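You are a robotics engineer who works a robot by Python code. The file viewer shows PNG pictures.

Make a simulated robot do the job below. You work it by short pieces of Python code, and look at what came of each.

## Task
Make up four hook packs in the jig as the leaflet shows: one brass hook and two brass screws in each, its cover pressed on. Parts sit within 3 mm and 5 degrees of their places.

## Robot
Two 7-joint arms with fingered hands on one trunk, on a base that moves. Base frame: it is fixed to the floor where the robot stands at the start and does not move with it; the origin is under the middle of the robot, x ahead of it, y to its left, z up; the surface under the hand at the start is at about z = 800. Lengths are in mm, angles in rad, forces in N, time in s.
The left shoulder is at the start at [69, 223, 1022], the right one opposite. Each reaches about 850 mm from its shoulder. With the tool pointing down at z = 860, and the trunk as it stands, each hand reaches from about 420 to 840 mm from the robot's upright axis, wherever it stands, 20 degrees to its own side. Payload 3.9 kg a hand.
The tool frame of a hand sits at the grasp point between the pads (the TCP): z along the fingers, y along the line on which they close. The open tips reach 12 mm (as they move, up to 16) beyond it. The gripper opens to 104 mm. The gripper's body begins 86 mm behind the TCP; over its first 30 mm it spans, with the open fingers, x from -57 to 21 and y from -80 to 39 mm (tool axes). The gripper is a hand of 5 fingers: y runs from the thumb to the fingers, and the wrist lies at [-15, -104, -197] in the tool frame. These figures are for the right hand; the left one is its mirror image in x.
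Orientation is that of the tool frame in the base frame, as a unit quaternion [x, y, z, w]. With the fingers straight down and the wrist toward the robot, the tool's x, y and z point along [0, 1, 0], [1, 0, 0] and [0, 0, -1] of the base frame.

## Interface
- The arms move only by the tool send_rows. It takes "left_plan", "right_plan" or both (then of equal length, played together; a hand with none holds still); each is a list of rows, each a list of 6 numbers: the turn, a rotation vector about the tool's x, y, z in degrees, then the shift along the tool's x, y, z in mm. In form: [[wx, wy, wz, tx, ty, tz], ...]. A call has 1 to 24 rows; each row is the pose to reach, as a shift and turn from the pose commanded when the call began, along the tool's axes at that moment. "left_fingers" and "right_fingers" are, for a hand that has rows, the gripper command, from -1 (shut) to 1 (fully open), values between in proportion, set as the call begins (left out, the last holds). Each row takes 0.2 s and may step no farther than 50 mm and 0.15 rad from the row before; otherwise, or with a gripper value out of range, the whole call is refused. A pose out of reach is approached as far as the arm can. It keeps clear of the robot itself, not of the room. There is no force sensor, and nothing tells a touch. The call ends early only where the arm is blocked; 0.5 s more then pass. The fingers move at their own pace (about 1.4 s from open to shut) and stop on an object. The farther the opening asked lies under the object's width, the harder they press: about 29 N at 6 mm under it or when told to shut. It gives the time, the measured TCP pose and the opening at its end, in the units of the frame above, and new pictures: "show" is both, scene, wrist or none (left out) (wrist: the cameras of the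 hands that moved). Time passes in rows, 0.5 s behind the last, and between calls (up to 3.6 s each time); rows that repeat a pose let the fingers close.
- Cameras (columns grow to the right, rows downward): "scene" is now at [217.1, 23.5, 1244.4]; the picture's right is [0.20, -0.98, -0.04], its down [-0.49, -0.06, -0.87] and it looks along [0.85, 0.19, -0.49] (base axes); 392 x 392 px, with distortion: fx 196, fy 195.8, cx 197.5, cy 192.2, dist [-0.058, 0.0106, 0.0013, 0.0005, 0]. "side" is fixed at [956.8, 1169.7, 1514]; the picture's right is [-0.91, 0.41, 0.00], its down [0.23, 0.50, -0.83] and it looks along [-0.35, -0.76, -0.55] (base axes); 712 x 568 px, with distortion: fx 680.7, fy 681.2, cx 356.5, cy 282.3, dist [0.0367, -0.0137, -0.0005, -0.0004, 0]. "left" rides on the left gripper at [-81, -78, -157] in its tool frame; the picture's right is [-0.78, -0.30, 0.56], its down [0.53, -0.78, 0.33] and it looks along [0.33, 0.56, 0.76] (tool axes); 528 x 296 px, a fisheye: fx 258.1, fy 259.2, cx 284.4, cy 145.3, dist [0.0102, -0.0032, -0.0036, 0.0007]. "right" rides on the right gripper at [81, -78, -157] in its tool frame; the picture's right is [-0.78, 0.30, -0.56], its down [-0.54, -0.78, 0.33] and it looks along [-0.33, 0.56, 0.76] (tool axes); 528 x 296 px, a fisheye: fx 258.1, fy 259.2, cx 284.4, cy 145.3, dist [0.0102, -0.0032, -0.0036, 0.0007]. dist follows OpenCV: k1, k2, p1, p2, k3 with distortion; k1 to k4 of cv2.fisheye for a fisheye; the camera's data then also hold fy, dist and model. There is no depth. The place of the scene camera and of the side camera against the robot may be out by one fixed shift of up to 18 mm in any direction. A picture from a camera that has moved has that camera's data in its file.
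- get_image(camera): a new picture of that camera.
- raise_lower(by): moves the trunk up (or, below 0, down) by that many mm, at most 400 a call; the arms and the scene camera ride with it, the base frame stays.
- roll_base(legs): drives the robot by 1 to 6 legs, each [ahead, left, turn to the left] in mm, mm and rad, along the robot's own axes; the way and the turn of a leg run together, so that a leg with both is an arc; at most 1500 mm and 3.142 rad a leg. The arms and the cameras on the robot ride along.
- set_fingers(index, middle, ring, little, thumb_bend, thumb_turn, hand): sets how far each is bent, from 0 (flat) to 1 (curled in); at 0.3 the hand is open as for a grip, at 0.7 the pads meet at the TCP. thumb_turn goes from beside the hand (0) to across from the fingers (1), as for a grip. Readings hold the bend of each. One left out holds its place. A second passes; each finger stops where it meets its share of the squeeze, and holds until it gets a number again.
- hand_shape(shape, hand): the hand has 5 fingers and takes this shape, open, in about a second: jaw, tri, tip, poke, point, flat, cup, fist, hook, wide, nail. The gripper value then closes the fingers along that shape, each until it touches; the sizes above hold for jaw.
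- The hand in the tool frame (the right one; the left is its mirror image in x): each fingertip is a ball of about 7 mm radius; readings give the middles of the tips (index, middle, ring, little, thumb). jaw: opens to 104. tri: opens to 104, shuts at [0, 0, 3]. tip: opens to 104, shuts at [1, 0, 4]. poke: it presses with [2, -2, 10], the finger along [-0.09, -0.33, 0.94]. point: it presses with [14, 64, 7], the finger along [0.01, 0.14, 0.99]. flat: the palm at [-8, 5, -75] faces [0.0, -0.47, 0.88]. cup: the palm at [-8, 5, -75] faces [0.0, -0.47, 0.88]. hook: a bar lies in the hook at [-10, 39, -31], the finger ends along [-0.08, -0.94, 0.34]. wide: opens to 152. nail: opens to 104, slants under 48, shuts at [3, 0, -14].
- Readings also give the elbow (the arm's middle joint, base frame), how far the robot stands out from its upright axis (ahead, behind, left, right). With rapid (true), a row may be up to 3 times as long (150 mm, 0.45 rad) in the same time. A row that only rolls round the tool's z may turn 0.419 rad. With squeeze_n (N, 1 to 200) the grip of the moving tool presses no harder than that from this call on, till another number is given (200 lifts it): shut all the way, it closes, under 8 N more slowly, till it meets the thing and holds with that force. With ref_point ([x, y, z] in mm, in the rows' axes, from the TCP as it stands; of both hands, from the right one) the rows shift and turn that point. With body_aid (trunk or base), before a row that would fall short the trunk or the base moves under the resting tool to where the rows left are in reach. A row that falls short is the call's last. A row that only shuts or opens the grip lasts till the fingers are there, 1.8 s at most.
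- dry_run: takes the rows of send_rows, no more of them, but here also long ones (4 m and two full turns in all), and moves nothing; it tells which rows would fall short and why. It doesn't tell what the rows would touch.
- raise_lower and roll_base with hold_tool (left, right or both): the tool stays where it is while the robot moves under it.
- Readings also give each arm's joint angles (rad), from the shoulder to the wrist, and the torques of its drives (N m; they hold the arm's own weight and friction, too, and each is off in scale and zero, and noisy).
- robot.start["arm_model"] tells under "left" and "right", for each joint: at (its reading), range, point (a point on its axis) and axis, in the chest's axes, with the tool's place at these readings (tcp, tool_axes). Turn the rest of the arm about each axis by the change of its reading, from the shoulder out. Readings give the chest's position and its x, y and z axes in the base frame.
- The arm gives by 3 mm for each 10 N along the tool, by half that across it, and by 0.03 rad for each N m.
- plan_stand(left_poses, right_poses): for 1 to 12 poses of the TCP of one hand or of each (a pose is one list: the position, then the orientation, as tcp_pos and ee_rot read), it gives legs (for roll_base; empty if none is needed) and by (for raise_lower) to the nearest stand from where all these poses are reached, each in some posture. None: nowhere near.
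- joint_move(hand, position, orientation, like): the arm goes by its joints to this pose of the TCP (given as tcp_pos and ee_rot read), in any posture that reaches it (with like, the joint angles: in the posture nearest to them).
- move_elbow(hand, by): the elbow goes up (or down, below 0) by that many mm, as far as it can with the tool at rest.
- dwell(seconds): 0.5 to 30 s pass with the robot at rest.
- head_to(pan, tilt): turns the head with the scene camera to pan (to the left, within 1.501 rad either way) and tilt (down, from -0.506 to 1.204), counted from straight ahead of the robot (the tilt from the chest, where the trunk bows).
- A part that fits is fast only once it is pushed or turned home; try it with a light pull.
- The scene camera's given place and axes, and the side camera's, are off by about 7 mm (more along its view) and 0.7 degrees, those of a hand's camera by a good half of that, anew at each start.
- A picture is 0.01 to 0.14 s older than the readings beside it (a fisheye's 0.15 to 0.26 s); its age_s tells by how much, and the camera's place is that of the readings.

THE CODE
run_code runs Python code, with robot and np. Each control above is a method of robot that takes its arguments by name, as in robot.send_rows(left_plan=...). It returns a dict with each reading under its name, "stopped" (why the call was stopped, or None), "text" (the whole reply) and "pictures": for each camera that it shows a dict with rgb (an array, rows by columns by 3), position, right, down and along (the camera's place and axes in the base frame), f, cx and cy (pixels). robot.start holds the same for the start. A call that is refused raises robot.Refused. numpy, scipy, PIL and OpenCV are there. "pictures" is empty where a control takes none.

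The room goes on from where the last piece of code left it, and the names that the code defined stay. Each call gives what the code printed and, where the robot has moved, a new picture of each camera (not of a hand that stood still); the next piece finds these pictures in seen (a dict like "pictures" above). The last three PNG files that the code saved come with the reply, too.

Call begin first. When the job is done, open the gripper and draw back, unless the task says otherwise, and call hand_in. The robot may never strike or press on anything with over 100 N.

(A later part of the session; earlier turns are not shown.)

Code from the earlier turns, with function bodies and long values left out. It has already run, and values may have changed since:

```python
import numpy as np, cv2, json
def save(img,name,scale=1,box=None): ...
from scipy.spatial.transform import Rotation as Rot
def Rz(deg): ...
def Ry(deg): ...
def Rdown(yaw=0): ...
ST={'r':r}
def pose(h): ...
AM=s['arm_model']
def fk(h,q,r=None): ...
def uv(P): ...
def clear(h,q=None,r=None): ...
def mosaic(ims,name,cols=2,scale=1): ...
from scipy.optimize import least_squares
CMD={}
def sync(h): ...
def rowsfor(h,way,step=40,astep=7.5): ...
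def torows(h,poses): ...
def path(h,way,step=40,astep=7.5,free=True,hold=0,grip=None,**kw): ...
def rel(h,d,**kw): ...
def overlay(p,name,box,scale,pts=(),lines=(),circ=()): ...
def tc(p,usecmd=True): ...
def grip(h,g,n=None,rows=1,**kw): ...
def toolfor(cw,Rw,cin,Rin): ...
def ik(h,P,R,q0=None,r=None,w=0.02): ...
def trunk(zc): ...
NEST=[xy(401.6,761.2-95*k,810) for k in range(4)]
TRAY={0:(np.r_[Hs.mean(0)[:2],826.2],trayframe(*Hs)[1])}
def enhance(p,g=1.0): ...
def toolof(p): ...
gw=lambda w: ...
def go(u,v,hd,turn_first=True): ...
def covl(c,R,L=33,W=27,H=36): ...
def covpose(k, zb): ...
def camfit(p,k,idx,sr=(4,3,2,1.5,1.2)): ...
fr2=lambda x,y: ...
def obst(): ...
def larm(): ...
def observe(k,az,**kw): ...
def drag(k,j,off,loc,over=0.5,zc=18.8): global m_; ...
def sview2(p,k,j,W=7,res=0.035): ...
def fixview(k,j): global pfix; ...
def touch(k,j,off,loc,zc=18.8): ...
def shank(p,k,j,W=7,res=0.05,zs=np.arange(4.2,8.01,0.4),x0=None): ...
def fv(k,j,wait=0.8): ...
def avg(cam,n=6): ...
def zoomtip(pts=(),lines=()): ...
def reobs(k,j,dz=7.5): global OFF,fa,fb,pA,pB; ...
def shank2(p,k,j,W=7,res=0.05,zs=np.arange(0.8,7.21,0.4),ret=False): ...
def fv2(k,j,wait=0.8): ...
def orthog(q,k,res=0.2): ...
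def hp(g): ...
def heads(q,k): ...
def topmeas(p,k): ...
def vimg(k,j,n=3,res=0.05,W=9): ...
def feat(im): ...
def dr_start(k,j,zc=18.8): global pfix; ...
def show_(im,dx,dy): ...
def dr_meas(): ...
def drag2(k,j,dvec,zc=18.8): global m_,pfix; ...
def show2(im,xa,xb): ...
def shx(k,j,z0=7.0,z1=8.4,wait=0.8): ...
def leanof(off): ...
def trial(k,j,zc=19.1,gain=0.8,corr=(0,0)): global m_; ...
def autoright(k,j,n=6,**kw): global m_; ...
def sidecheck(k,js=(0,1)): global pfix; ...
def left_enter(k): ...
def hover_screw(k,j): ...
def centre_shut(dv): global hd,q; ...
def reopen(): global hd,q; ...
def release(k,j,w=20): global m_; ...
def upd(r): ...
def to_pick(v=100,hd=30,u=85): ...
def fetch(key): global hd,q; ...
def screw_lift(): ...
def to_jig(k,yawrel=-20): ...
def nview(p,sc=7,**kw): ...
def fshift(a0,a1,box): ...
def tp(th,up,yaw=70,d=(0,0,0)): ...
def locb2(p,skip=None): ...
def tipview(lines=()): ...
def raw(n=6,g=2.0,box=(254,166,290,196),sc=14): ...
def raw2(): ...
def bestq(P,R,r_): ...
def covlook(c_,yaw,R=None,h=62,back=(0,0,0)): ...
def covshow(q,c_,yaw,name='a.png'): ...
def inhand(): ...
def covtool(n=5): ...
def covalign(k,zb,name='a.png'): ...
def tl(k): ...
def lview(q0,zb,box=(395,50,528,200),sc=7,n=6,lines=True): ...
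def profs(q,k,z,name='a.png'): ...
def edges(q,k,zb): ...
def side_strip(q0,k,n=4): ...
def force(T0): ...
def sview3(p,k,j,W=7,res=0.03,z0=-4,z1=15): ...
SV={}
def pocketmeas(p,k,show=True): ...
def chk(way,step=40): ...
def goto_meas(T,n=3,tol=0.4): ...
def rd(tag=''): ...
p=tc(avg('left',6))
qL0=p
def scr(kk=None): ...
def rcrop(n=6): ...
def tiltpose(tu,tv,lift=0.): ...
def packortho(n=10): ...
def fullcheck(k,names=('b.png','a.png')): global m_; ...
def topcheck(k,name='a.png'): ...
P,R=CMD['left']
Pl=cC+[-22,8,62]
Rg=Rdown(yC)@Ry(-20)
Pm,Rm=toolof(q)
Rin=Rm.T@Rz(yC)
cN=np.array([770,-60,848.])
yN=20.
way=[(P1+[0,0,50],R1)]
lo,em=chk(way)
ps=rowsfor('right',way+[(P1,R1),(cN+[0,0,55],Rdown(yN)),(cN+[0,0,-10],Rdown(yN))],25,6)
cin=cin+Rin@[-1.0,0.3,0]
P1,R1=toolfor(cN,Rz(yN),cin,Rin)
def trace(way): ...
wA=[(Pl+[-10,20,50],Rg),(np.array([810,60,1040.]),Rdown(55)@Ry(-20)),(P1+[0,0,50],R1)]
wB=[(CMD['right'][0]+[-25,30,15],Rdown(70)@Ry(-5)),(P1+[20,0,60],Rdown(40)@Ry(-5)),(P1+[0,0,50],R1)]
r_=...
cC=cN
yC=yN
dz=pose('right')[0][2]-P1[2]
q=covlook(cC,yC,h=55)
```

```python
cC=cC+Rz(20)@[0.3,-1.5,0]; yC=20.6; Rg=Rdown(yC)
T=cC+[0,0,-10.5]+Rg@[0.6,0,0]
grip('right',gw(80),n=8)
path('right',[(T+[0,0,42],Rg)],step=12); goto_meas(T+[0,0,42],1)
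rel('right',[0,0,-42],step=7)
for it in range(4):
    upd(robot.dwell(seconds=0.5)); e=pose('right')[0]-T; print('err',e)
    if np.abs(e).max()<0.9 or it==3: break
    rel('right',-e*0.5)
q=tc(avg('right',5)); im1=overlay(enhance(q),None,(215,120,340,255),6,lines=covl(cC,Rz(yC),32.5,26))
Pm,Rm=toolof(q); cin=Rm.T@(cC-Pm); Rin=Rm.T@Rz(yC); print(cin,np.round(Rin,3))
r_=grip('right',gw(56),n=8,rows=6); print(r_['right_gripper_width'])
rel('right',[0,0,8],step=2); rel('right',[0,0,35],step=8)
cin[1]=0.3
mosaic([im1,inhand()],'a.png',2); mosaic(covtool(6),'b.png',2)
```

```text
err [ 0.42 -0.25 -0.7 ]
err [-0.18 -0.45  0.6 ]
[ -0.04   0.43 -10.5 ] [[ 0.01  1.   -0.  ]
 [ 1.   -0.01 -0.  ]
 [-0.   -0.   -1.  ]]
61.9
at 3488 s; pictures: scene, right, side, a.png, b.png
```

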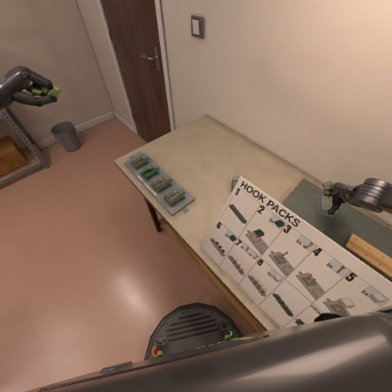

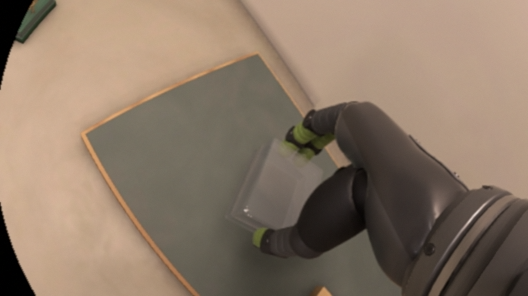

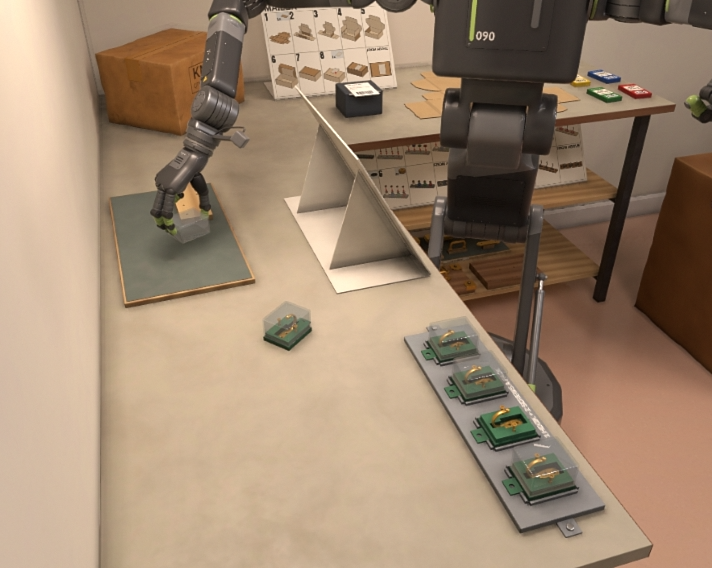

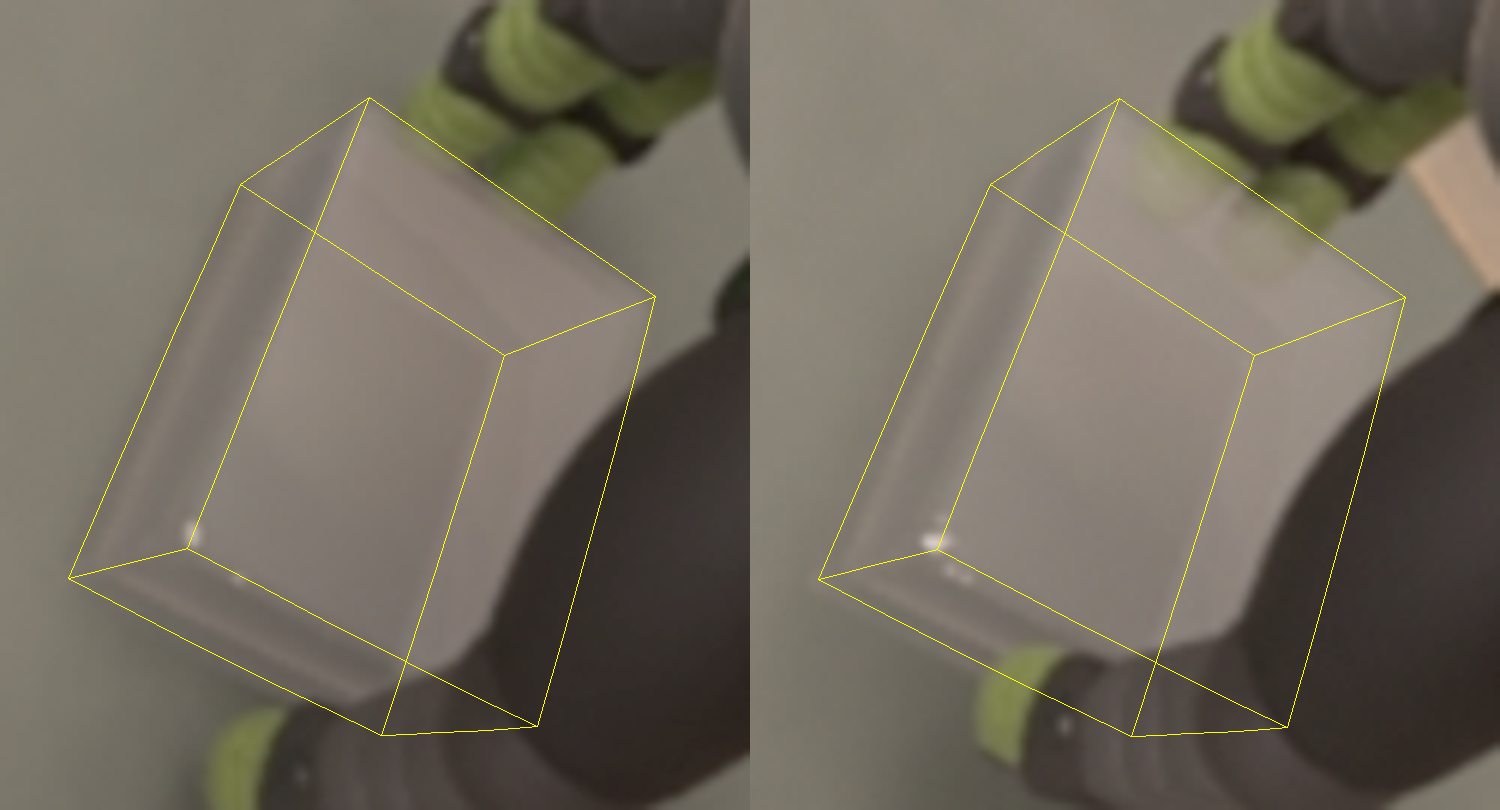

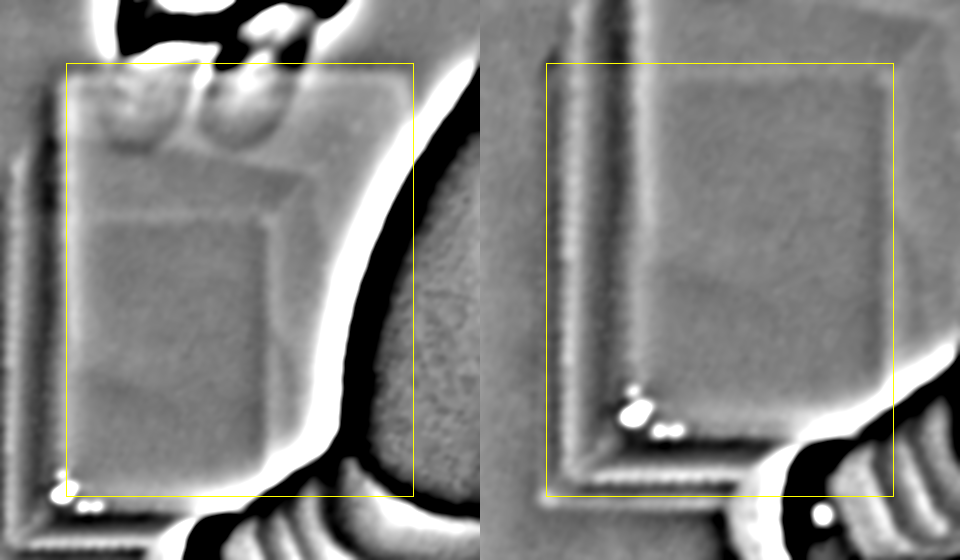

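```python
cin=cin+Rin@[-1.2,0.7,0]; print(cin)
k=1; c_,yaw=TRAY[1]
to_jig(1)
P,R=covpose(1,75); way=[(P+[0,0,60],R),(P,R)]; lo,em=chk(way); assert lo[:4].min()>85 and em<0.01
path('right',way,step=25,astep=5)
P,R=covpose(1,40); path('right',[(P,R)],step=10)
left_enter(1); p=observe(1,118); p=tc(avg('left',8))
qL0=camfit(p,1,tuple(range(7)))
SV[(1,118,'pre')]=qL0
mosaic([sview3(qL0,1,0),sview3(qL0,1,1),overlay(enhance(qL0),None,(380,50,528,210),4,lines=tl(1))],'a.png',3)
mosaic(covtool(6),'b.png',2)
print(ST['r']['right_gripper_width'],ST['r']['right_joint angles'],ST['r']['left_joint angles'])
```

```text
[  0.66  -0.9  -10.5 ]
carry clear [291. 301. 165.] 1435.1
drive clearance [328. 307. 204.]
path clear/env [416. 345. 331. 315. 398. 114.] ikerr 1.070
Traceback (most recent call last):
  File "code381", line 4, in <module>
    P,R=covpose(1,75); way=[(P+[0,0,60],R),(P,R)]; lo,em=chk(way); assert lo[:4].min()>85 and em<0.01
                                                                          ^^^^^^^^^^^^^^^^^^^^^^^^^^^
AssertionError
at 3507 s; pictures: scene, right, left, side
```

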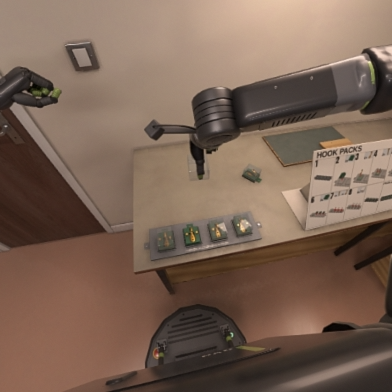

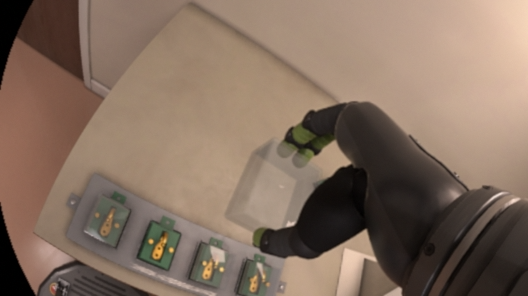

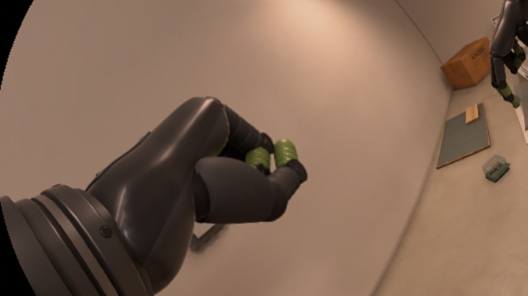

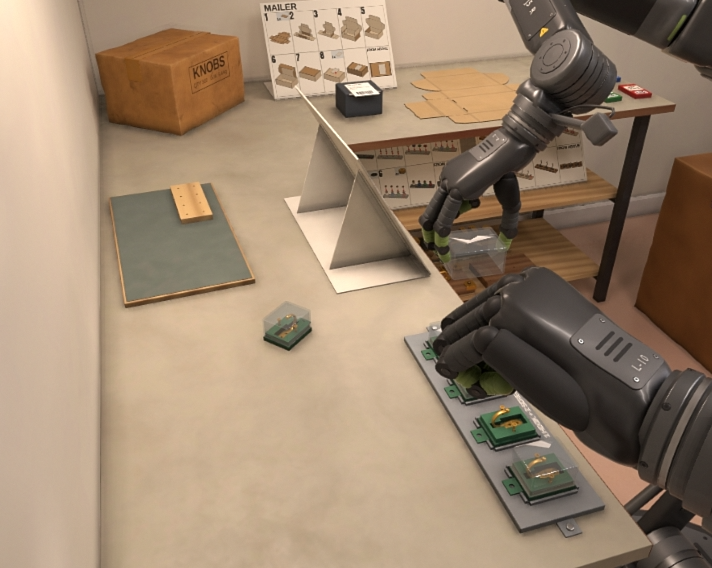

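```python
print(ST['r']['right_joint angles'],ST['r']['right_elbow'],CMD['right'][0],pose('right')[0])
trace(way)
print(robot.dry_run(right_plan=torows('right',rowsfor('right',way+[covpose(1,-10)],25,5)))['text'][:600])
```

```text
[-1.145, 2.562, 1.178, 2.04, 1.155, -1.262, 1.644] [316.4, 302.6, 1380.4] [ 536.9  567.3 1100.5] [ 536.9  567.3 1100.5]
[(1.1, -1.0, 0.31, 352.0), (1.0, -1.0, 0.38, 354.0), (1.0, -1.0, 0.46, 356.0), (0.9, -0.9, 0.55, 356.0), (0.8, -0.9, 0.64, 356.0), (0.8, -0.8, 0.75, 355.0), (0.7, -0.8, 0.85, 347.0), (0.6, -0.7, 0.96, 339.0), (0.6, -0.7, 1.07, 331.0)]
right hand would fall short: row 1, 2, 3, 4, 5, 6, 7, 8, 9, 10, 11, 12, 13 (row 1: joint 1, 2 at its end (1 is at the shoulder); short by 17.0 mm and 0.017 rad; another posture of the arm reaches the last pose; with body_aid the robot looks for a place from which the rows are in reach)
right fingertips at the last pose, as now bent (base frame): [[518.0, 619.0, 838.0], [515.0, 601.0, 838.0], [472.0, 590.0, 907.0], [470.0, 578.0, 912.0], [441.0, 620.0, 838.0]]
at 3507 s; pictures: scene, side
```

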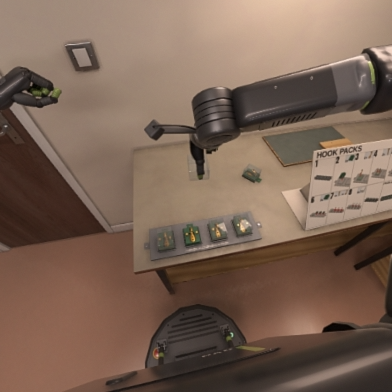

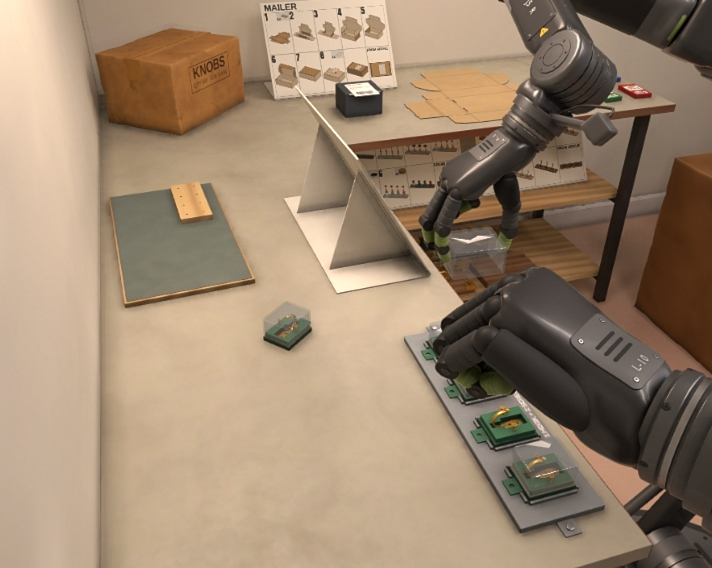

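```python
for it in range(3):
    r_=upd(robot.move_elbow(hand='right',by=-70.)); print(r_['right_joint angles'],r_['right_elbow'],clear('right'),r_['right_gripper_width'],pose('right')[0]-CMD['right'][0])
    if r_['right_elbow'][2]<1200: break
trace(way)
print(robot.dry_run(right_plan=torows('right',rowsfor('right',way+[covpose(1,-10)],25,5)))['text'][:600])
```

```text
[-1.147, 2.564, 1.175, 2.046, 1.143, -1.264, 1.653] [316.4, 302.6, 1380.4] [401. 394. 368.] 60.5 [ 0.6  0.3 -0.9]
[-1.147, 2.564, 1.175, 2.046, 1.143, -1.264, 1.653] [317.1, 306.9, 1381.5] [401. 394. 368.] 59.9 [ 0.5  0.4 -1. ]
[-1.147, 2.564, 1.175, 2.046, 1.143, -1.264, 1.653] [317.1, 306.9, 1381.5] [401. 394. 368.] 59.9 [ 0.5  0.4 -1. ]
[(1.1, -1.0, 0.31, 352.0), (1.0, -1.0, 0.38, 354.0), (1.0, -1.0, 0.46, 356.0), (0.9, -0.9, 0.55, 356.0), (0.8, -0.9, 0.64, 356.0), (0.8, -0.8, 0.75, 355.0), (0.7, -0.8, 0.85, 347.0), (0.6, -0.7, 0.96, 339.0), (0.6, -0.7, 1.07, 331.0)]
right hand would fall short: row 1, 2, 3, 4, 5, 6, 7, 8, 9, 10, 11, 12, 13 (row 1: joint 1, 2 at its end (1 is at the shoulder); short by 17.0 mm and 0.017 rad; another posture of the arm reaches the last pose; with body_aid the robot looks for a place from which the rows are in reach)
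right fingertips at the last pose, as now bent (base frame): [[518.0, 619.0, 838.0], [515.0, 601.0, 838.0], [472.0, 590.0, 907.0], [470.0, 578.0, 912.0], [441.0, 619.0, 838.0]]
at 3508 s; pictures: scene, side
```

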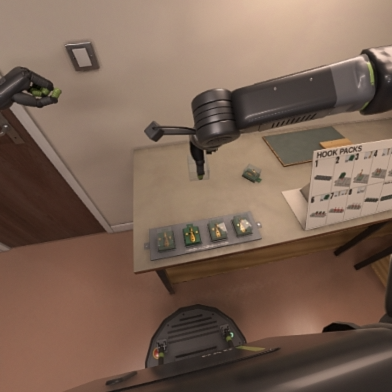

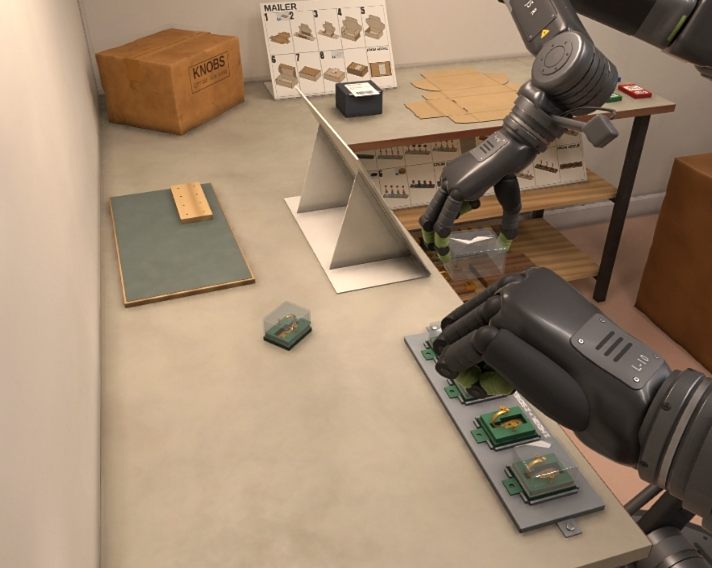

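```python
q0_=np.array(ST['r']['right_joint angles']); Pc,Rc=CMD['right']
cands=[]
for dP in ([0,0,0],[0,0,50],[40,-40,60],[60,-80,80],[80,0,60]):
    for qs in ([1.2,0.8,-1.3,2.0,0.6,-1.7,1.3],[1.5,1.3,-1.5,2.0,0.8,-1.5,1.5],[0.5,1.3,-0.6,2.0,0.8,-1.5,1.3]):
        Pt=Pc+dP; q1,e_=ik('right',Pt,Rc,q0=qs)
        tr=[fk('right',q0_+(q1-q0_)*f_) for f_ in np.linspace(0,1,25)]
        tp=np.array([x[0][7] for x in tr]); cl=np.array([clear('right',q0_+(q1-q0_)*f_).min() for f_ in np.linspace(0,1,25)])
        ang=max(np.degrees(np.linalg.norm(Rot.from_matrix(x[1]@Rc.T).as_rotvec())) for x in tr)
        print(dP,np.round(q1,2),'e %.3f'%e_,'elbz %.0f'%tr[-1][0][3][2],'tcp min',tp.min(0).round(),'max',tp.max(0).round(),'clear',cl.min(),'ang %.0f'%ang)
print(pose('left')[0])
```

```text
[0, 0, 0] [ 1.31  0.59 -1.17  2.04  0.84 -1.77  1.31] e 0.000 elbz 1206 tcp min [ 415.  171. 1033.] max [ 551.  570. 1185.] clear 75.0 ang 52
[0, 0, 0] [ 1.57  0.64 -1.48  2.04  0.98 -1.58  1.45] e 0.000 elbz 1273 tcp min [ 424.  179. 1042.] max [ 550.  570. 1186.] clear 78.0 ang 54
[0, 0, 0] [ 1.12  0.49 -0.95  2.04  0.69 -1.9   1.16] e 0.000 elbz 1153 tcp min [ 407.  160. 1022.] max [ 551.  570. 1185.] clear 72.0 ang 51
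[0, 0, 50] [ 1.41  0.56 -1.11  2.01  0.93 -1.84  1.28] e 0.000 elbz 1232 tcp min [ 418.  172. 1065.] max [ 551.  570. 1198.] clear 85.0 ang 53
[0, 0, 50] [ 1.67  0.63 -1.42  2.01  1.09 -1.64  1.41] e 0.000 elbz 1300 tcp min [ 427.  182. 1076.] max [ 550.  570. 1198.] clear 88.0 ang 54
[0, 0, 50] [ 1.33  0.52 -1.01  2.01  0.87 -1.91  1.23] e 0.000 elbz 1210 tcp min [ 414.  168. 1061.] max [ 551.  570. 1198.] clear 84.0 ang 53
[40, -40, 60] [ 1.42  0.62 -1.1   1.86  0.94 -1.74  1.12] e 0.000 elbz 1239 tcp min [ 425.  152. 1074.] max [ 577.  570. 1208.] clear 64.0 ang 52
[40, -40, 60] [ 1.67  0.68 -1.41  1.86  1.1  -1.55  1.24] e 0.000 elbz 1299 tcp min [ 432.  163. 1079.] max [ 577.  570. 1206.] clear 68.0 ang 53
[40, -40, 60] [ 1.26  0.53 -0.87  1.86  0.8  -1.87  1.01] e 0.000 elbz 1194 tcp min [ 418.  141. 1067.] max [ 577.  570. 1211.] clear 63.0 ang 52
[60, -80, 80] [ 1.45  0.67 -1.06  1.77  0.98 -1.69  0.99] e 0.000 elbz 1249 tcp min [ 429.  138. 1091.] max [ 597.  570. 1221.] clear 59.0 ang 51
[60, -80, 80] [ 1.69  0.73 -1.39  1.77  1.14 -1.52  1.09] e 0.000 elbz 1304 tcp min [ 433.  148. 1092.] max [ 597.  570. 1216.] clear 62.0 ang 52
[60, -80, 80] [ 1.3   0.58 -0.83  1.77  0.83 -1.83  0.89] e 0.000 elbz 1207 tcp min [ 423.  129. 1086.] max [ 597.  570. 1225.] clear 53.0 ang 51
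[80, 0, 60] [ 1.45  0.45 -1.13  1.68  0.89 -1.71  1.1 ] e 0.000 elbz 1243 tcp min [ 429.  128. 1046.] max [ 617.  570. 1210.] clear 36.0 ang 57
[80, 0, 60] [ 1.66  0.51 -1.42  1.68  1.07 -1.54  1.22] e 0.000 elbz 1301 tcp min [ 437.  141. 1053.] max [ 617.  570. 1205.] clear 39.0 ang 57
[80, 0, 60] [ 1.31  0.38 -0.93  1.68  0.73 -1.83  0.99] e 0.000 elbz 1203 tcp min [ 423.  115. 1038.] max [ 617.  570. 1214.] clear 27.0 ang 56
[ 761.8  869.9 1233.6]
at 3508 s; pictures: none, as the robot has not moved
```

```python
x_,y_,h_=ST['r']['robot x, y, heading']; print(uv([x_,y_]),uv(NEST[0]),uv(NEST[1]))
go(0,uv(NEST[0])[1]+60,0); trunk(1300); sync('right'); sync('left')
print(ST['r']['chest position'],CMD['right'][0],ST['r']['right_joint angles'],clear('right'))
q0_=np.array(ST['r']['right_joint angles']); Pc,Rc=CMD['right']; Pt=Pc+[0,0,10]
q1,e_=ik('right',Pt,Rc,q0=[1.3,0.8,-1.3,2.0,0.6,-1.7,1.3])
print(np.round(q1,2),e_,min(clear('right',q0_+(q1-q0_)*f_).min() for f_ in np.linspace(0,1,25)))
```

```text
[  5.38 729.37] [401.6 761.2] [400.8 666.9]
[69.7, 818.3, 1276.7] [ 545.   658.9 1105.4] [-1.164, 2.557, 1.189, 2.046, 1.133, -1.274, 1.648] [432. 432. 458.]
[ 1.36  0.59 -1.2   2.02  0.86 -1.76  1.32] 7.973435066107985e-05 127.0
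at 3512 s; pictures: scene, right, left, side
```

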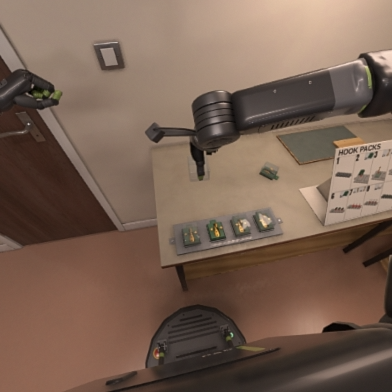

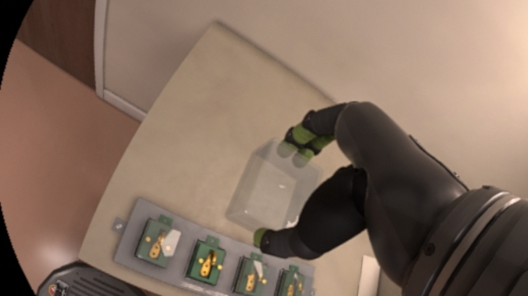

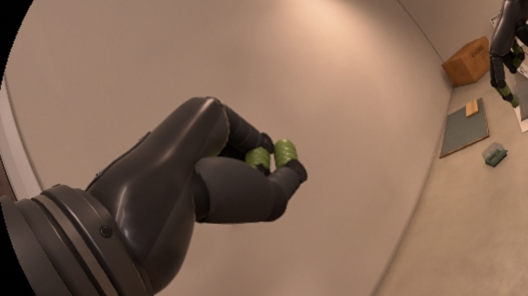

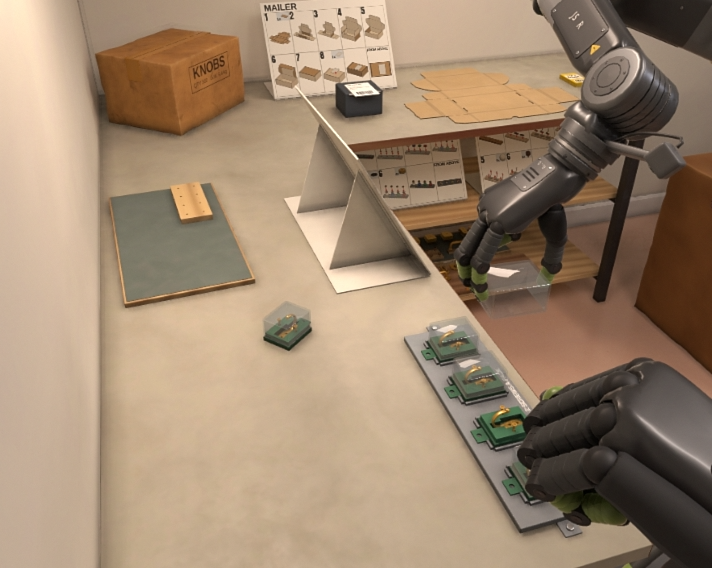

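```python
try:
    r_=upd(robot.joint_move(hand='right',position=list(map(float,Pt)),orientation=list(map(float,Rot.from_matrix(Rc).as_quat())),like=list(map(float,q1)))); sync('right')
    print(r_['right_joint angles'],r_['right_elbow'],r_['right_gripper_width'],pose('right')[0]-Pt)
    upd(robot.dwell(seconds=0.5)); sync('right'); mosaic(covtool(6),'b.png',2)
except robot.Refused as e: print('refused',e)
```

```text
refused it found no way there; nothing moved
at 3512 s; pictures: scene, side
```

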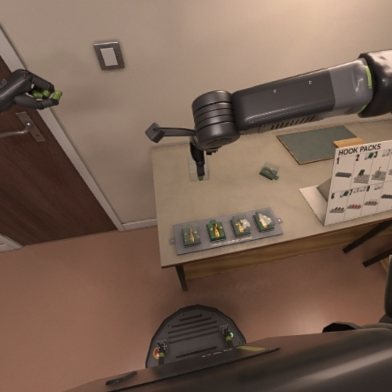

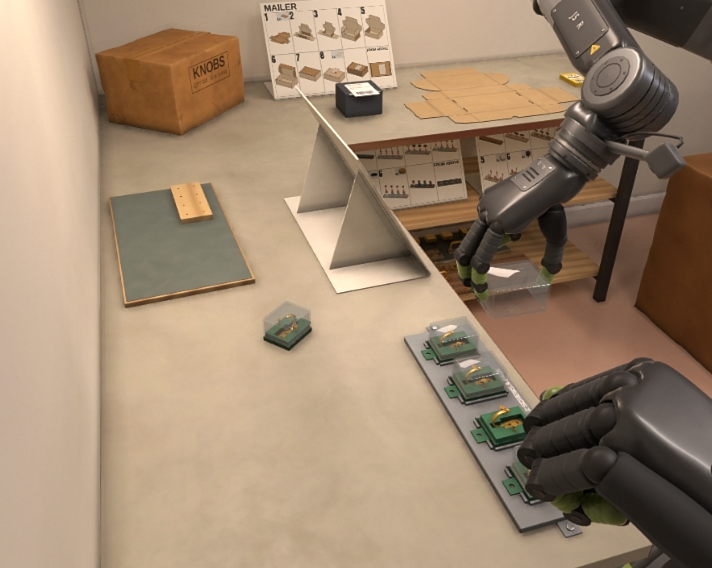

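```python
def sweep(qa,qb):
    fs=np.linspace(0,1,25); tr=[fk('right',qa+(qb-qa)*f_) for f_ in fs]; tp=np.array([x[0][7] for x in tr])
    A,B=tp[0],tp[-1]; tt=np.clip((tp-A)@(B-A)/max(1e-6,(B-A)@(B-A)),0,1); dev=np.linalg.norm(tp-(A+tt[:,None]*(B-A)),axis=1).max()
    print('dev %.0f sink %.0f'%(dev,min(A[2],B[2])-tp[:,2].min()),'clear',min(clear('right',qa+(qb-qa)*f_).min() for f_ in fs),'zmin %.0f'%tp[:,2].min(),'max tilt %.0f'%max(np.degrees(np.arccos(-x[1][2,2])) for x in tr))
def fmid(x):
    qq=np.r_[x[0],1.4,x[1:]]; pts,Rq=fk('right',qq)
    return np.r_[(pts[7][2]-1215)/20,(pts[7][:2]-Pc[:2])/250,(Rq[:,2]-[0,0,-1])*6,(qq-(q0_+q1)/2)*0.5]
rg=np.array(AM['right']['range'])[[0,2,3,4,5,6]]
so=least_squares(fmid,((q0_+q1)/2)[[0,2,3,4,5,6]],bounds=(rg[:,0]+0.2,rg[:,1]-0.2)); qm=np.r_[so.x[0],1.4,so.x[1:]]
pts,Rm_=fk('right',qm); Pmid=pts[7]; print(np.round(qm,2),Pmid,np.round(Rm_,2),pts[3]); sweep(q0_,qm); sweep(qm,q1)
```

```text
[ 0.84  1.4  -0.23  2.31  1.53 -1.54  0.6 ] [ 395.99  471.25 1214.09] [[-0.12  0.99  0.02]
 [ 0.99  0.12  0.02]
 [ 0.02  0.02 -1.  ]] [  98.04  265.82 1251.61]
dev 104 sink 0 clear 265.0 zmin 1107 max tilt 15
dev 26 sink 0 clear 310.0 zmin 1115 max tilt 10
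at 3512 s; pictures: none, as the robot has not moved
```

```python
try:
    for Pq,Rq,qq in ((Pmid,Rm_,qm),(Pt,Rc,q1)):
        r_=upd(robot.joint_move(hand='right',position=list(map(float,Pq)),orientation=list(map(float,Rot.from_matrix(Rq).as_quat())),like=list(map(float,qq)))); 
        upd(robot.dwell(seconds=0.5)); sync('right')
        print(r_['right_joint angles'],r_['right_elbow'],r_['right_gripper_width'],pose('right')[0]-Pq)
    mosaic(covtool(6),'b.png',2)
except robot.Refused as e: print('refused',e)
```

```text
refused it found no way there; nothing moved
at 3512 s; pictures: scene, side
```

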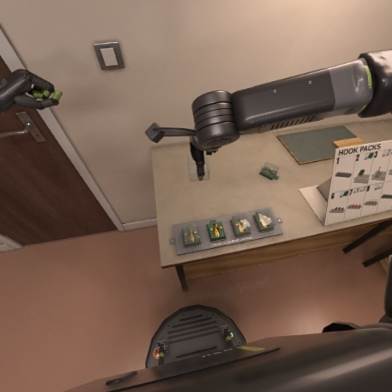

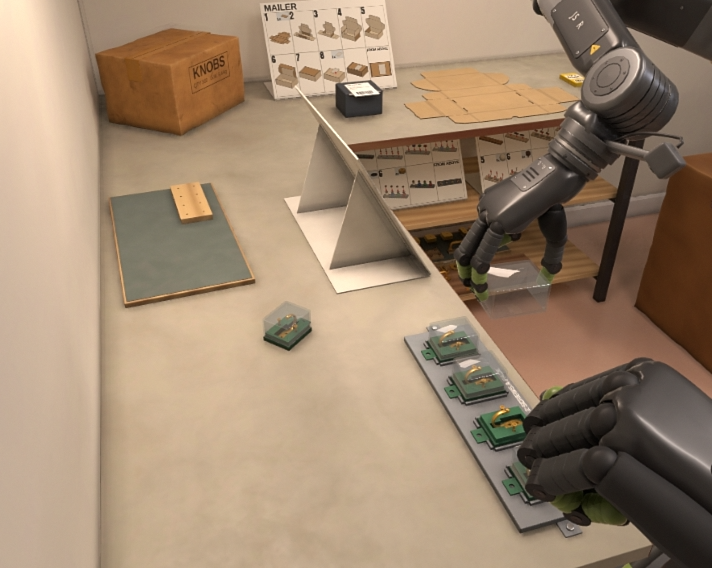

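```python
Pq=np.array([470,480,1200.]); w_=[(Pq,Rc)]; trace(w_); chk(w_)
d_=robot.dry_run(right_plan=torows('right',rowsfor('right',w_,25,5))); print(d_['text'][:400])
if 'every row' in d_['text']:
    path('right',w_,step=20); upd(robot.dwell(seconds=0.5)); print(ST['r']['right_joint angles'],ST['r']['right_elbow'],clear('right'),ST['r']['right_gripper_width'])
```

```text
[(1.2, -1.2, 0.1, 433.0), (1.2, -1.2, 0.0, 420.0), (1.2, -1.2, 0.0, 403.0), (1.2, -1.2, 0.0, 386.0), (1.3, -1.2, 0.0, 370.0), (1.3, -1.2, 0.0, 355.0), (1.3, -1.2, 0.0, 341.0), (1.4, -1.3, 0.0, 328.0), (1.4, -1.3, 0.0, 317.0)]
path clear/env [452. 449. 317. 268. 394. 308.] ikerr 0.020
every row is in reach
right fingertips at the last pose, as now bent (base frame): [[505.0, 481.0, 1197.0], [502.0, 463.0, 1197.0], [458.0, 456.0, 1267.0], [455.0, 444.0, 1272.0], [429.0, 488.0, 1198.0]]
[-0.688, 1.941, 1.016, 2.196, 1.412, -1.292, 1.07] [136.1, 283.7, 1370.4] [507. 465. 317.] 59.9
at 3515 s; pictures: scene, right, side
```

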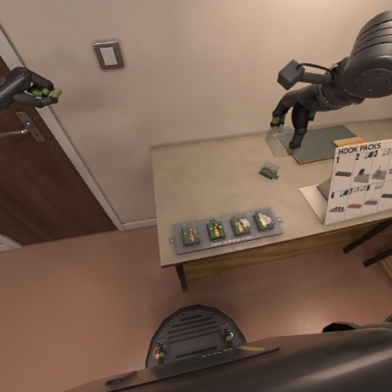

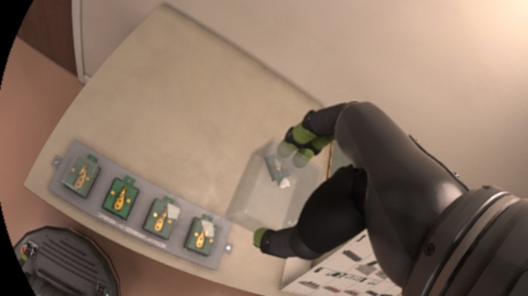

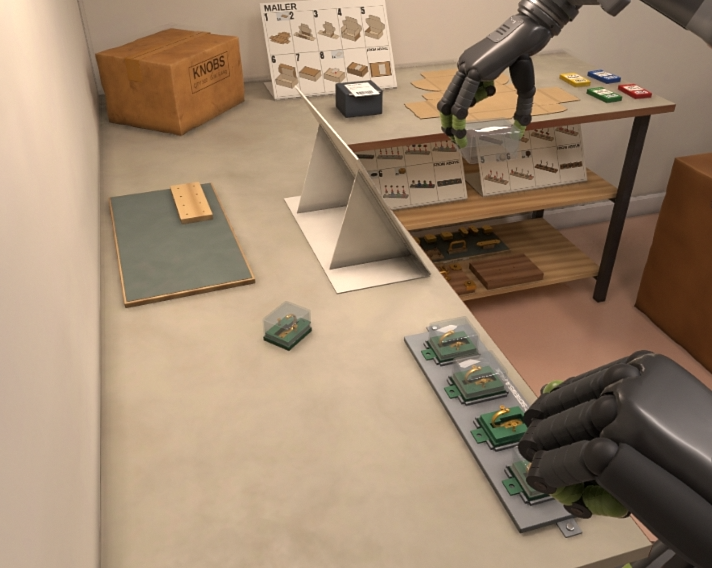

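```python
q0_=np.array(ST['r']['right_joint angles']); Pc,Rc=CMD['right']
qn,e_=ik('right',Pc,Rc,q0=[1.2,1.2,-0.7,2.2,1.3,-1.6,0.8]); print(np.round(qn,2),e_,fk('right',qn)[0][3]); sweep(q0_,qn)
try:
    r_=upd(robot.joint_move(hand='right',position=list(map(float,Pc)),orientation=list(map(float,Rot.from_matrix(Rc).as_quat())),like=list(map(float,qn))))
    upd(robot.dwell(seconds=0.5)); sync('right')
    print(r_['right_joint angles'],r_['right_elbow'],r_['right_gripper_width'],pose('right')[0]-Pc)
    mosaic(covtool(6),'b.png',2)
except robot.Refused as e: print('refused',e)
```

```text
[ 1.27  1.12 -0.75  2.18  1.2  -1.76  0.94] 0.00010709558914815848 [ 196.09  285.46 1243.19]
dev 120 sink 25 clear 238.0 zmin 1175 max tilt 8
refused it found no way there; nothing moved
at 3515 s; pictures: scene, side
```

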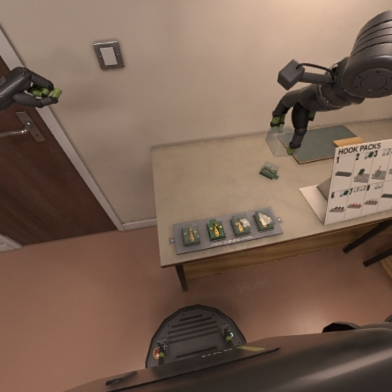

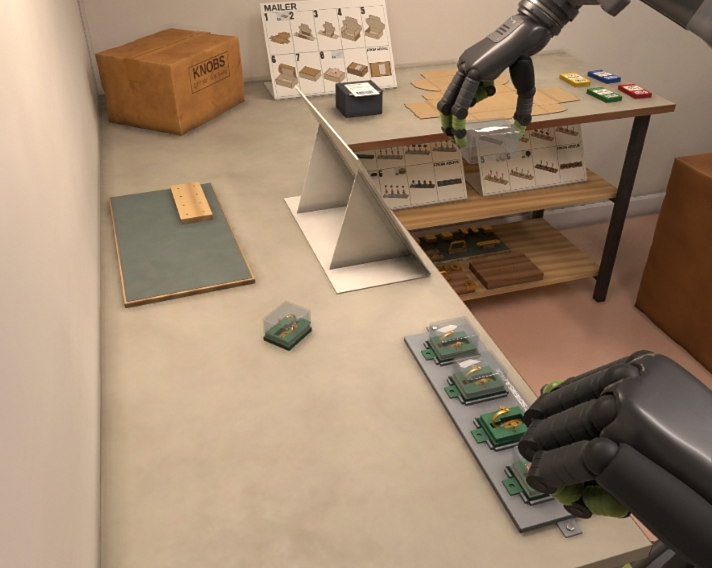

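```python
def sim(way,q=None):
    qq=np.array(ST['r']['right_joint angles']) if q is None else q; em=0; cl=1e3
    for P,R in rowsfor('right',way,15,4):
        qq,e_=ik('right',P,R,q0=qq); em=max(em,e_); cl=min(cl,clear('right',qq).min())
    return np.round(qq,2),round(em,3),cl,fk('right',qq)[0][3].round()
print(fk('right',q0_)[0].round())
for Pq,yw in (([350,400,1200],-7),([330,350,1200],-30),([400,300,1200],-30),([300,400,1180],-20),([420,250,1200],-30),([330,300,1200],-45),([300,330,1170],-45)):
    w_=[(np.array(Pq,float),Rdown(yw))]; print(Pq,yw,*sim(w_),chk(w_)[0][3])
```

```text
[[  87.  659. 1275.]
 [  79.  590. 1275.]
 [  90.  497. 1302.]
 [ 135.  282. 1372.]
 [ 215.  338. 1386.]
 [ 358.  485. 1399.]
 [ 391.  479. 1355.]
 [ 464.  479. 1202.]]
path clear/env [512. 463. 296. 242. 466. 387.] ikerr 0.000
[350, 400, 1200] -7 [-0.52  1.38  1.15  2.34  1.5  -1.61  0.6 ] 0.0 296.0 [  25.  269. 1233.] 242.0
path clear/env [511. 464. 278. 223. 464. 387.] ikerr 0.000
[330, 350, 1200] -30 [-0.5   1.33  1.18  2.35  1.33 -1.81  0.85] 0.0 278.0 [  17.  273. 1218.] 223.0
path clear/env [509. 431. 213. 166. 449. 387.] ikerr 0.000
[400, 300, 1200] -30 [-0.57  1.49  1.05  2.07  1.27 -1.58  0.76] 0.0 213.0 [  42.  264. 1261.] 166.0
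path clear/env [511. 466. 304. 245. 471. 367.] ikerr 0.219
[300, 400, 1180] -20 [-0.85  1.29  1.49  2.41  1.52 -1.69  0.75] 0.219 304.0 [ -12.  278. 1227.] 245.0
path clear/env [508. 408. 185. 146. 443. 387.] ikerr 0.000
[420, 250, 1200] -30 [-0.59  1.52  1.02  1.87  1.27 -1.48  0.62] 0.0 185.0 [  48.  263. 1270.] 146.0
path clear/env [511. 461. 256. 199. 460. 387.] ikerr 0.000
[330, 300, 1200] -45 [-0.52  1.33  1.16  2.25  1.18 -1.88  0.95] 0.0 256.0 [  17.  273. 1220.] 199.0
path clear/env [511. 462. 271. 210. 465. 357.] ikerr 0.037
[300, 330, 1170] -45 [-0.61  1.23  1.22  2.41  1.19 -1.9   1.  ] 0.037 271.0 [  -6.  283. 1195.] 210.0
at 3515 s; pictures: none, as the robot has not moved
```

```python
w_=[(np.array([340,370,1200.]),Rdown(-20))]
d_=robot.dry_run(right_plan=torows('right',rowsfor('right',w_,15,4))); print(d_['text'][:300])
if 'every row' in d_['text']:
    path('right',w_,step=15,astep=4); upd(robot.dwell(seconds=0.5)); print(ST['r']['right_joint angles'],ST['r']['right_elbow'],clear('right'),ST['r']['right_gripper_width'])
    if ST['r']['right_joint angles'][1]<1.5:
        r_=upd(robot.move_elbow(hand='right',by=-60.)); print(r_['right_joint angles'],r_['right_elbow'],clear('right'))
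    print(sim([(np.array([450,520,1120.]),Rdown(-12)),(np.array([545,659,1100.]),Rdown(-7))]))
```

```text
every row is in reach
right fingertips at the last pose, as now bent (base frame): [[376.0, 366.0, 1197.0], [370.0, 349.0, 1197.0], [326.0, 348.0, 1267.0], [321.0, 337.0, 1272.0], [301.0, 384.0, 1198.0]]
[-0.469, 1.321, 1.14, 2.361, 1.391, -1.737, 0.731] [19.2, 273.2, 1220.7] [517. 482. 289.] 60.1
[0.161, 1.173, 0.677, 2.356, 1.299, -1.998, 0.672] [75.6, 284.3, 1163.4] [439. 439. 287.]
(array([-1.05,  2.47,  1.04,  2.1 ,  1.13, -1.03,  1.57]), np.float64(0.246), np.float64(283.0), array([ 292.,  371., 1398.]))
at 3520 s; pictures: scene, right, side
```

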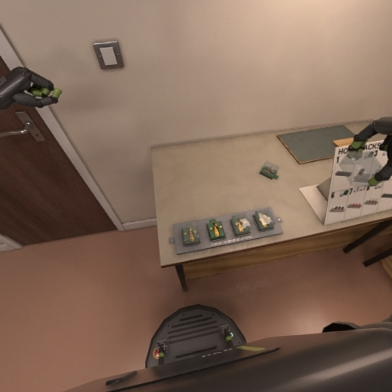

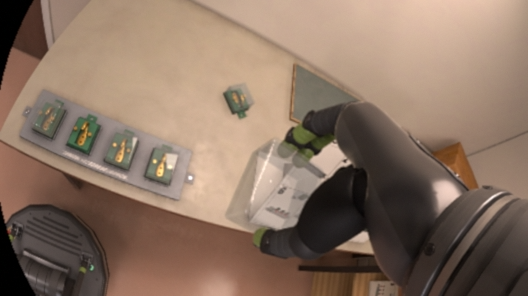

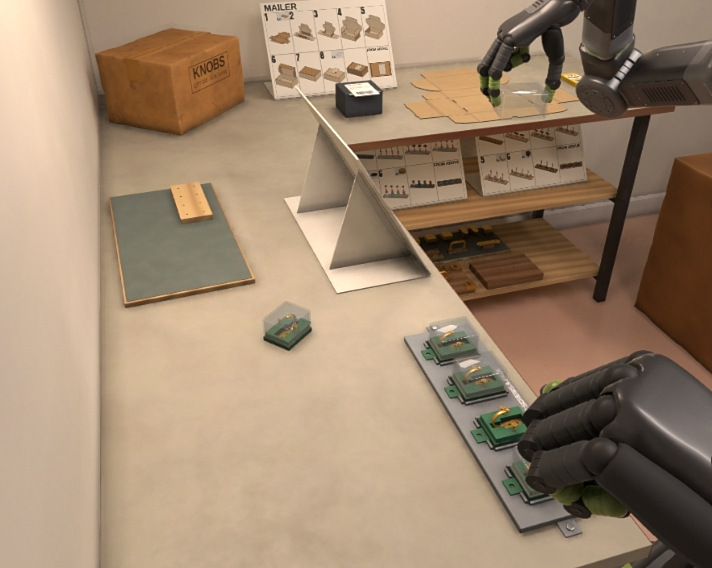

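```python
A_=CMD['right'][0].copy(); pts_=[(np.array([370,410,1180.]),-17),(np.array([400,450,1165.]),-14),(np.array([430,490,1150.]),-11),(np.array([460,530,1135.]),-9),(np.array([490,570,1120.]),-7),(np.array([520,615,1100.]),-7),(np.array([545,659,1080.]),-7)]
for Pq,yw in pts_:
    path('right',[(Pq,Rdown(yw))],step=15,astep=4); ez=ST['r']['right_elbow'][2]
    if ez>1175: upd(robot.move_elbow(hand='right',by=float(1160-ez)))
    r_=ST['r']; print(r_['right_joint angles'],round(ez),r_['right_elbow'][2],clear('right'),r_['right_gripper_width'])
    assert r_['right_joint angles'][1]<1.5
mosaic(covtool(6),'b.png',2)
```

```text
[0.401, 1.112, 0.323, 2.402, 1.208, -2.0, 0.757] 1225 1152.5 [406. 406. 288.] 60.1
[0.59, 1.101, -0.009, 2.414, 1.147, -1.925, 0.859] 1216 1165.7 [390. 390. 300.] 60.3
[0.766, 1.016, -0.291, 2.389, 1.052, -1.901, 0.909] 1191 1163.6 [356. 356. 315.] 60.8
[0.935, 0.941, -0.574, 2.34, 0.972, -1.855, 0.983] 1186 1168.6 [333. 333. 339.] 59.6
[1.047, 0.838, -0.787, 2.264, 0.89, -1.805, 1.04] 1171 1171.3 [313. 313. 371.] 59.6
[1.065, 0.672, -0.894, 2.164, 0.763, -1.817, 1.075] 1157 1157.4 [298. 298. 414.] 59.6
[1.073, 0.529, -0.977, 2.049, 0.658, -1.801, 1.1] 1148 1147.6 [299. 299. 456.] 59.4
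at 3534 s; pictures: scene, right, side, b.png
```

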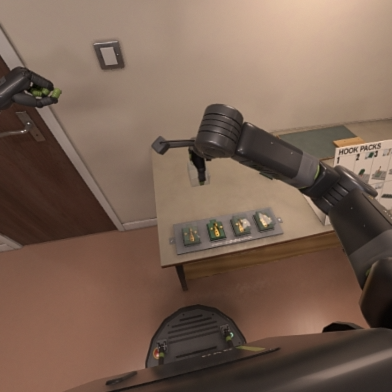

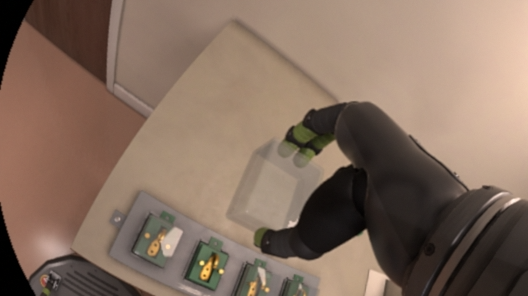

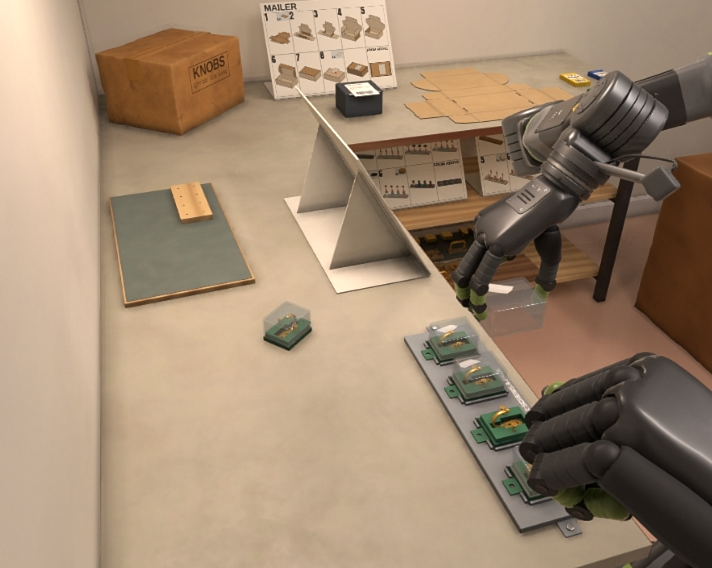

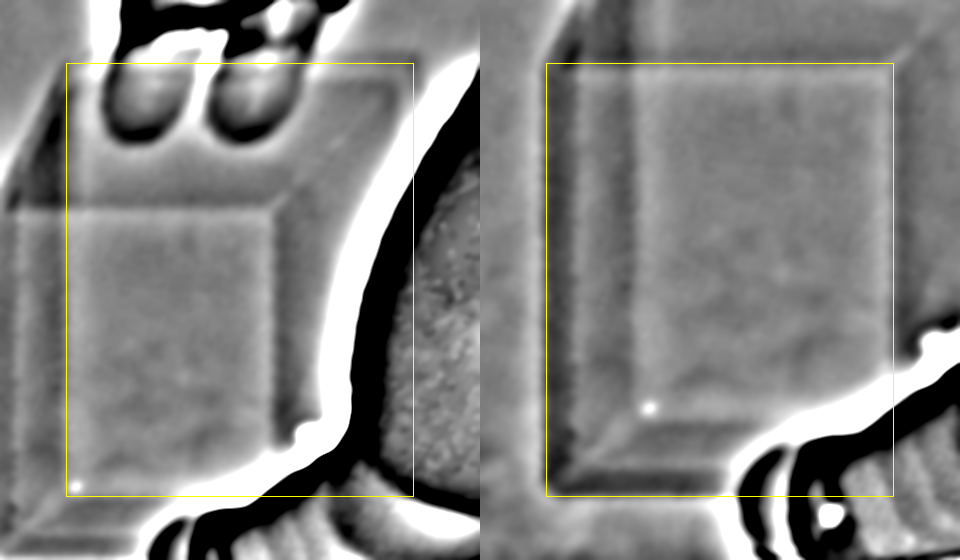

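```python
cin=cin+Rin@[1.0,-0.6,0]; print(cin)
go(0,uv(NEST[1])[1]+60,0); trunk(1240); print(CMD['right'][0],ST['r']['right_elbow'],clear('right'))
k=1; c_,yaw=TRAY[1]
P,R=covpose(1,75); way=[(P+[0,0,60],R),(P,R)]; lo,em=chk(way); assert lo[:4].min()>85 and em<0.01
path('right',way,step=25,astep=5)
P,R=covpose(1,40); path('right',[(P,R)],step=10)
left_enter(1); p=observe(1,118); p=tc(avg('left',8))
qL0=camfit(p,1,tuple(range(7)))
SV[(1,118,'pre')]=qL0
mosaic([sview3(qL0,1,0),sview3(qL0,1,1),overlay(enhance(qL0),None,(380,50,528,210),4,lines=tl(1))],'a.png',3)
print(ST['r']['right_gripper_width'],ST['r']['right_joint angles'],ST['r']['left_joint angles'])
```

```text
[  0.06   0.1  -10.5 ]
[ 533.7  571.5 1044.1] [305.8, 363.4, 1057.9] [241. 241. 366.]
path clear/env [239. 239. 379. 318. 406. 114.] ikerr 0.000
path gap 172 lclear 275 table 265
gap 172 tclear 380 lclear 274
left joints [1.087, 1.018, -1.225, 1.707, -0.536, 0.131, 1.641]
flipped to [1.641, 1.005, -1.988, 1.7, 1.271, 0.297, 0.075]
obs 118 gap 46 arm 68 tclear 132
edgefit n 22 rms 0.93 dx [-0.51  0.91 -0.58 -0.   -0.   -0.  ] sd [0.39 0.51 0.34 0.02 0.02 0.02]
cam shift uvz [ 0.62 -0.85  0.58]
59.9 [0.572, 0.424, -0.997, 2.087, 0.155, -1.677, 1.068] [1.117, 0.552, -1.944, 1.539, 1.897, 0.651, -0.826]
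at 3551 s; pictures: scene, right, left, side, a.png
```

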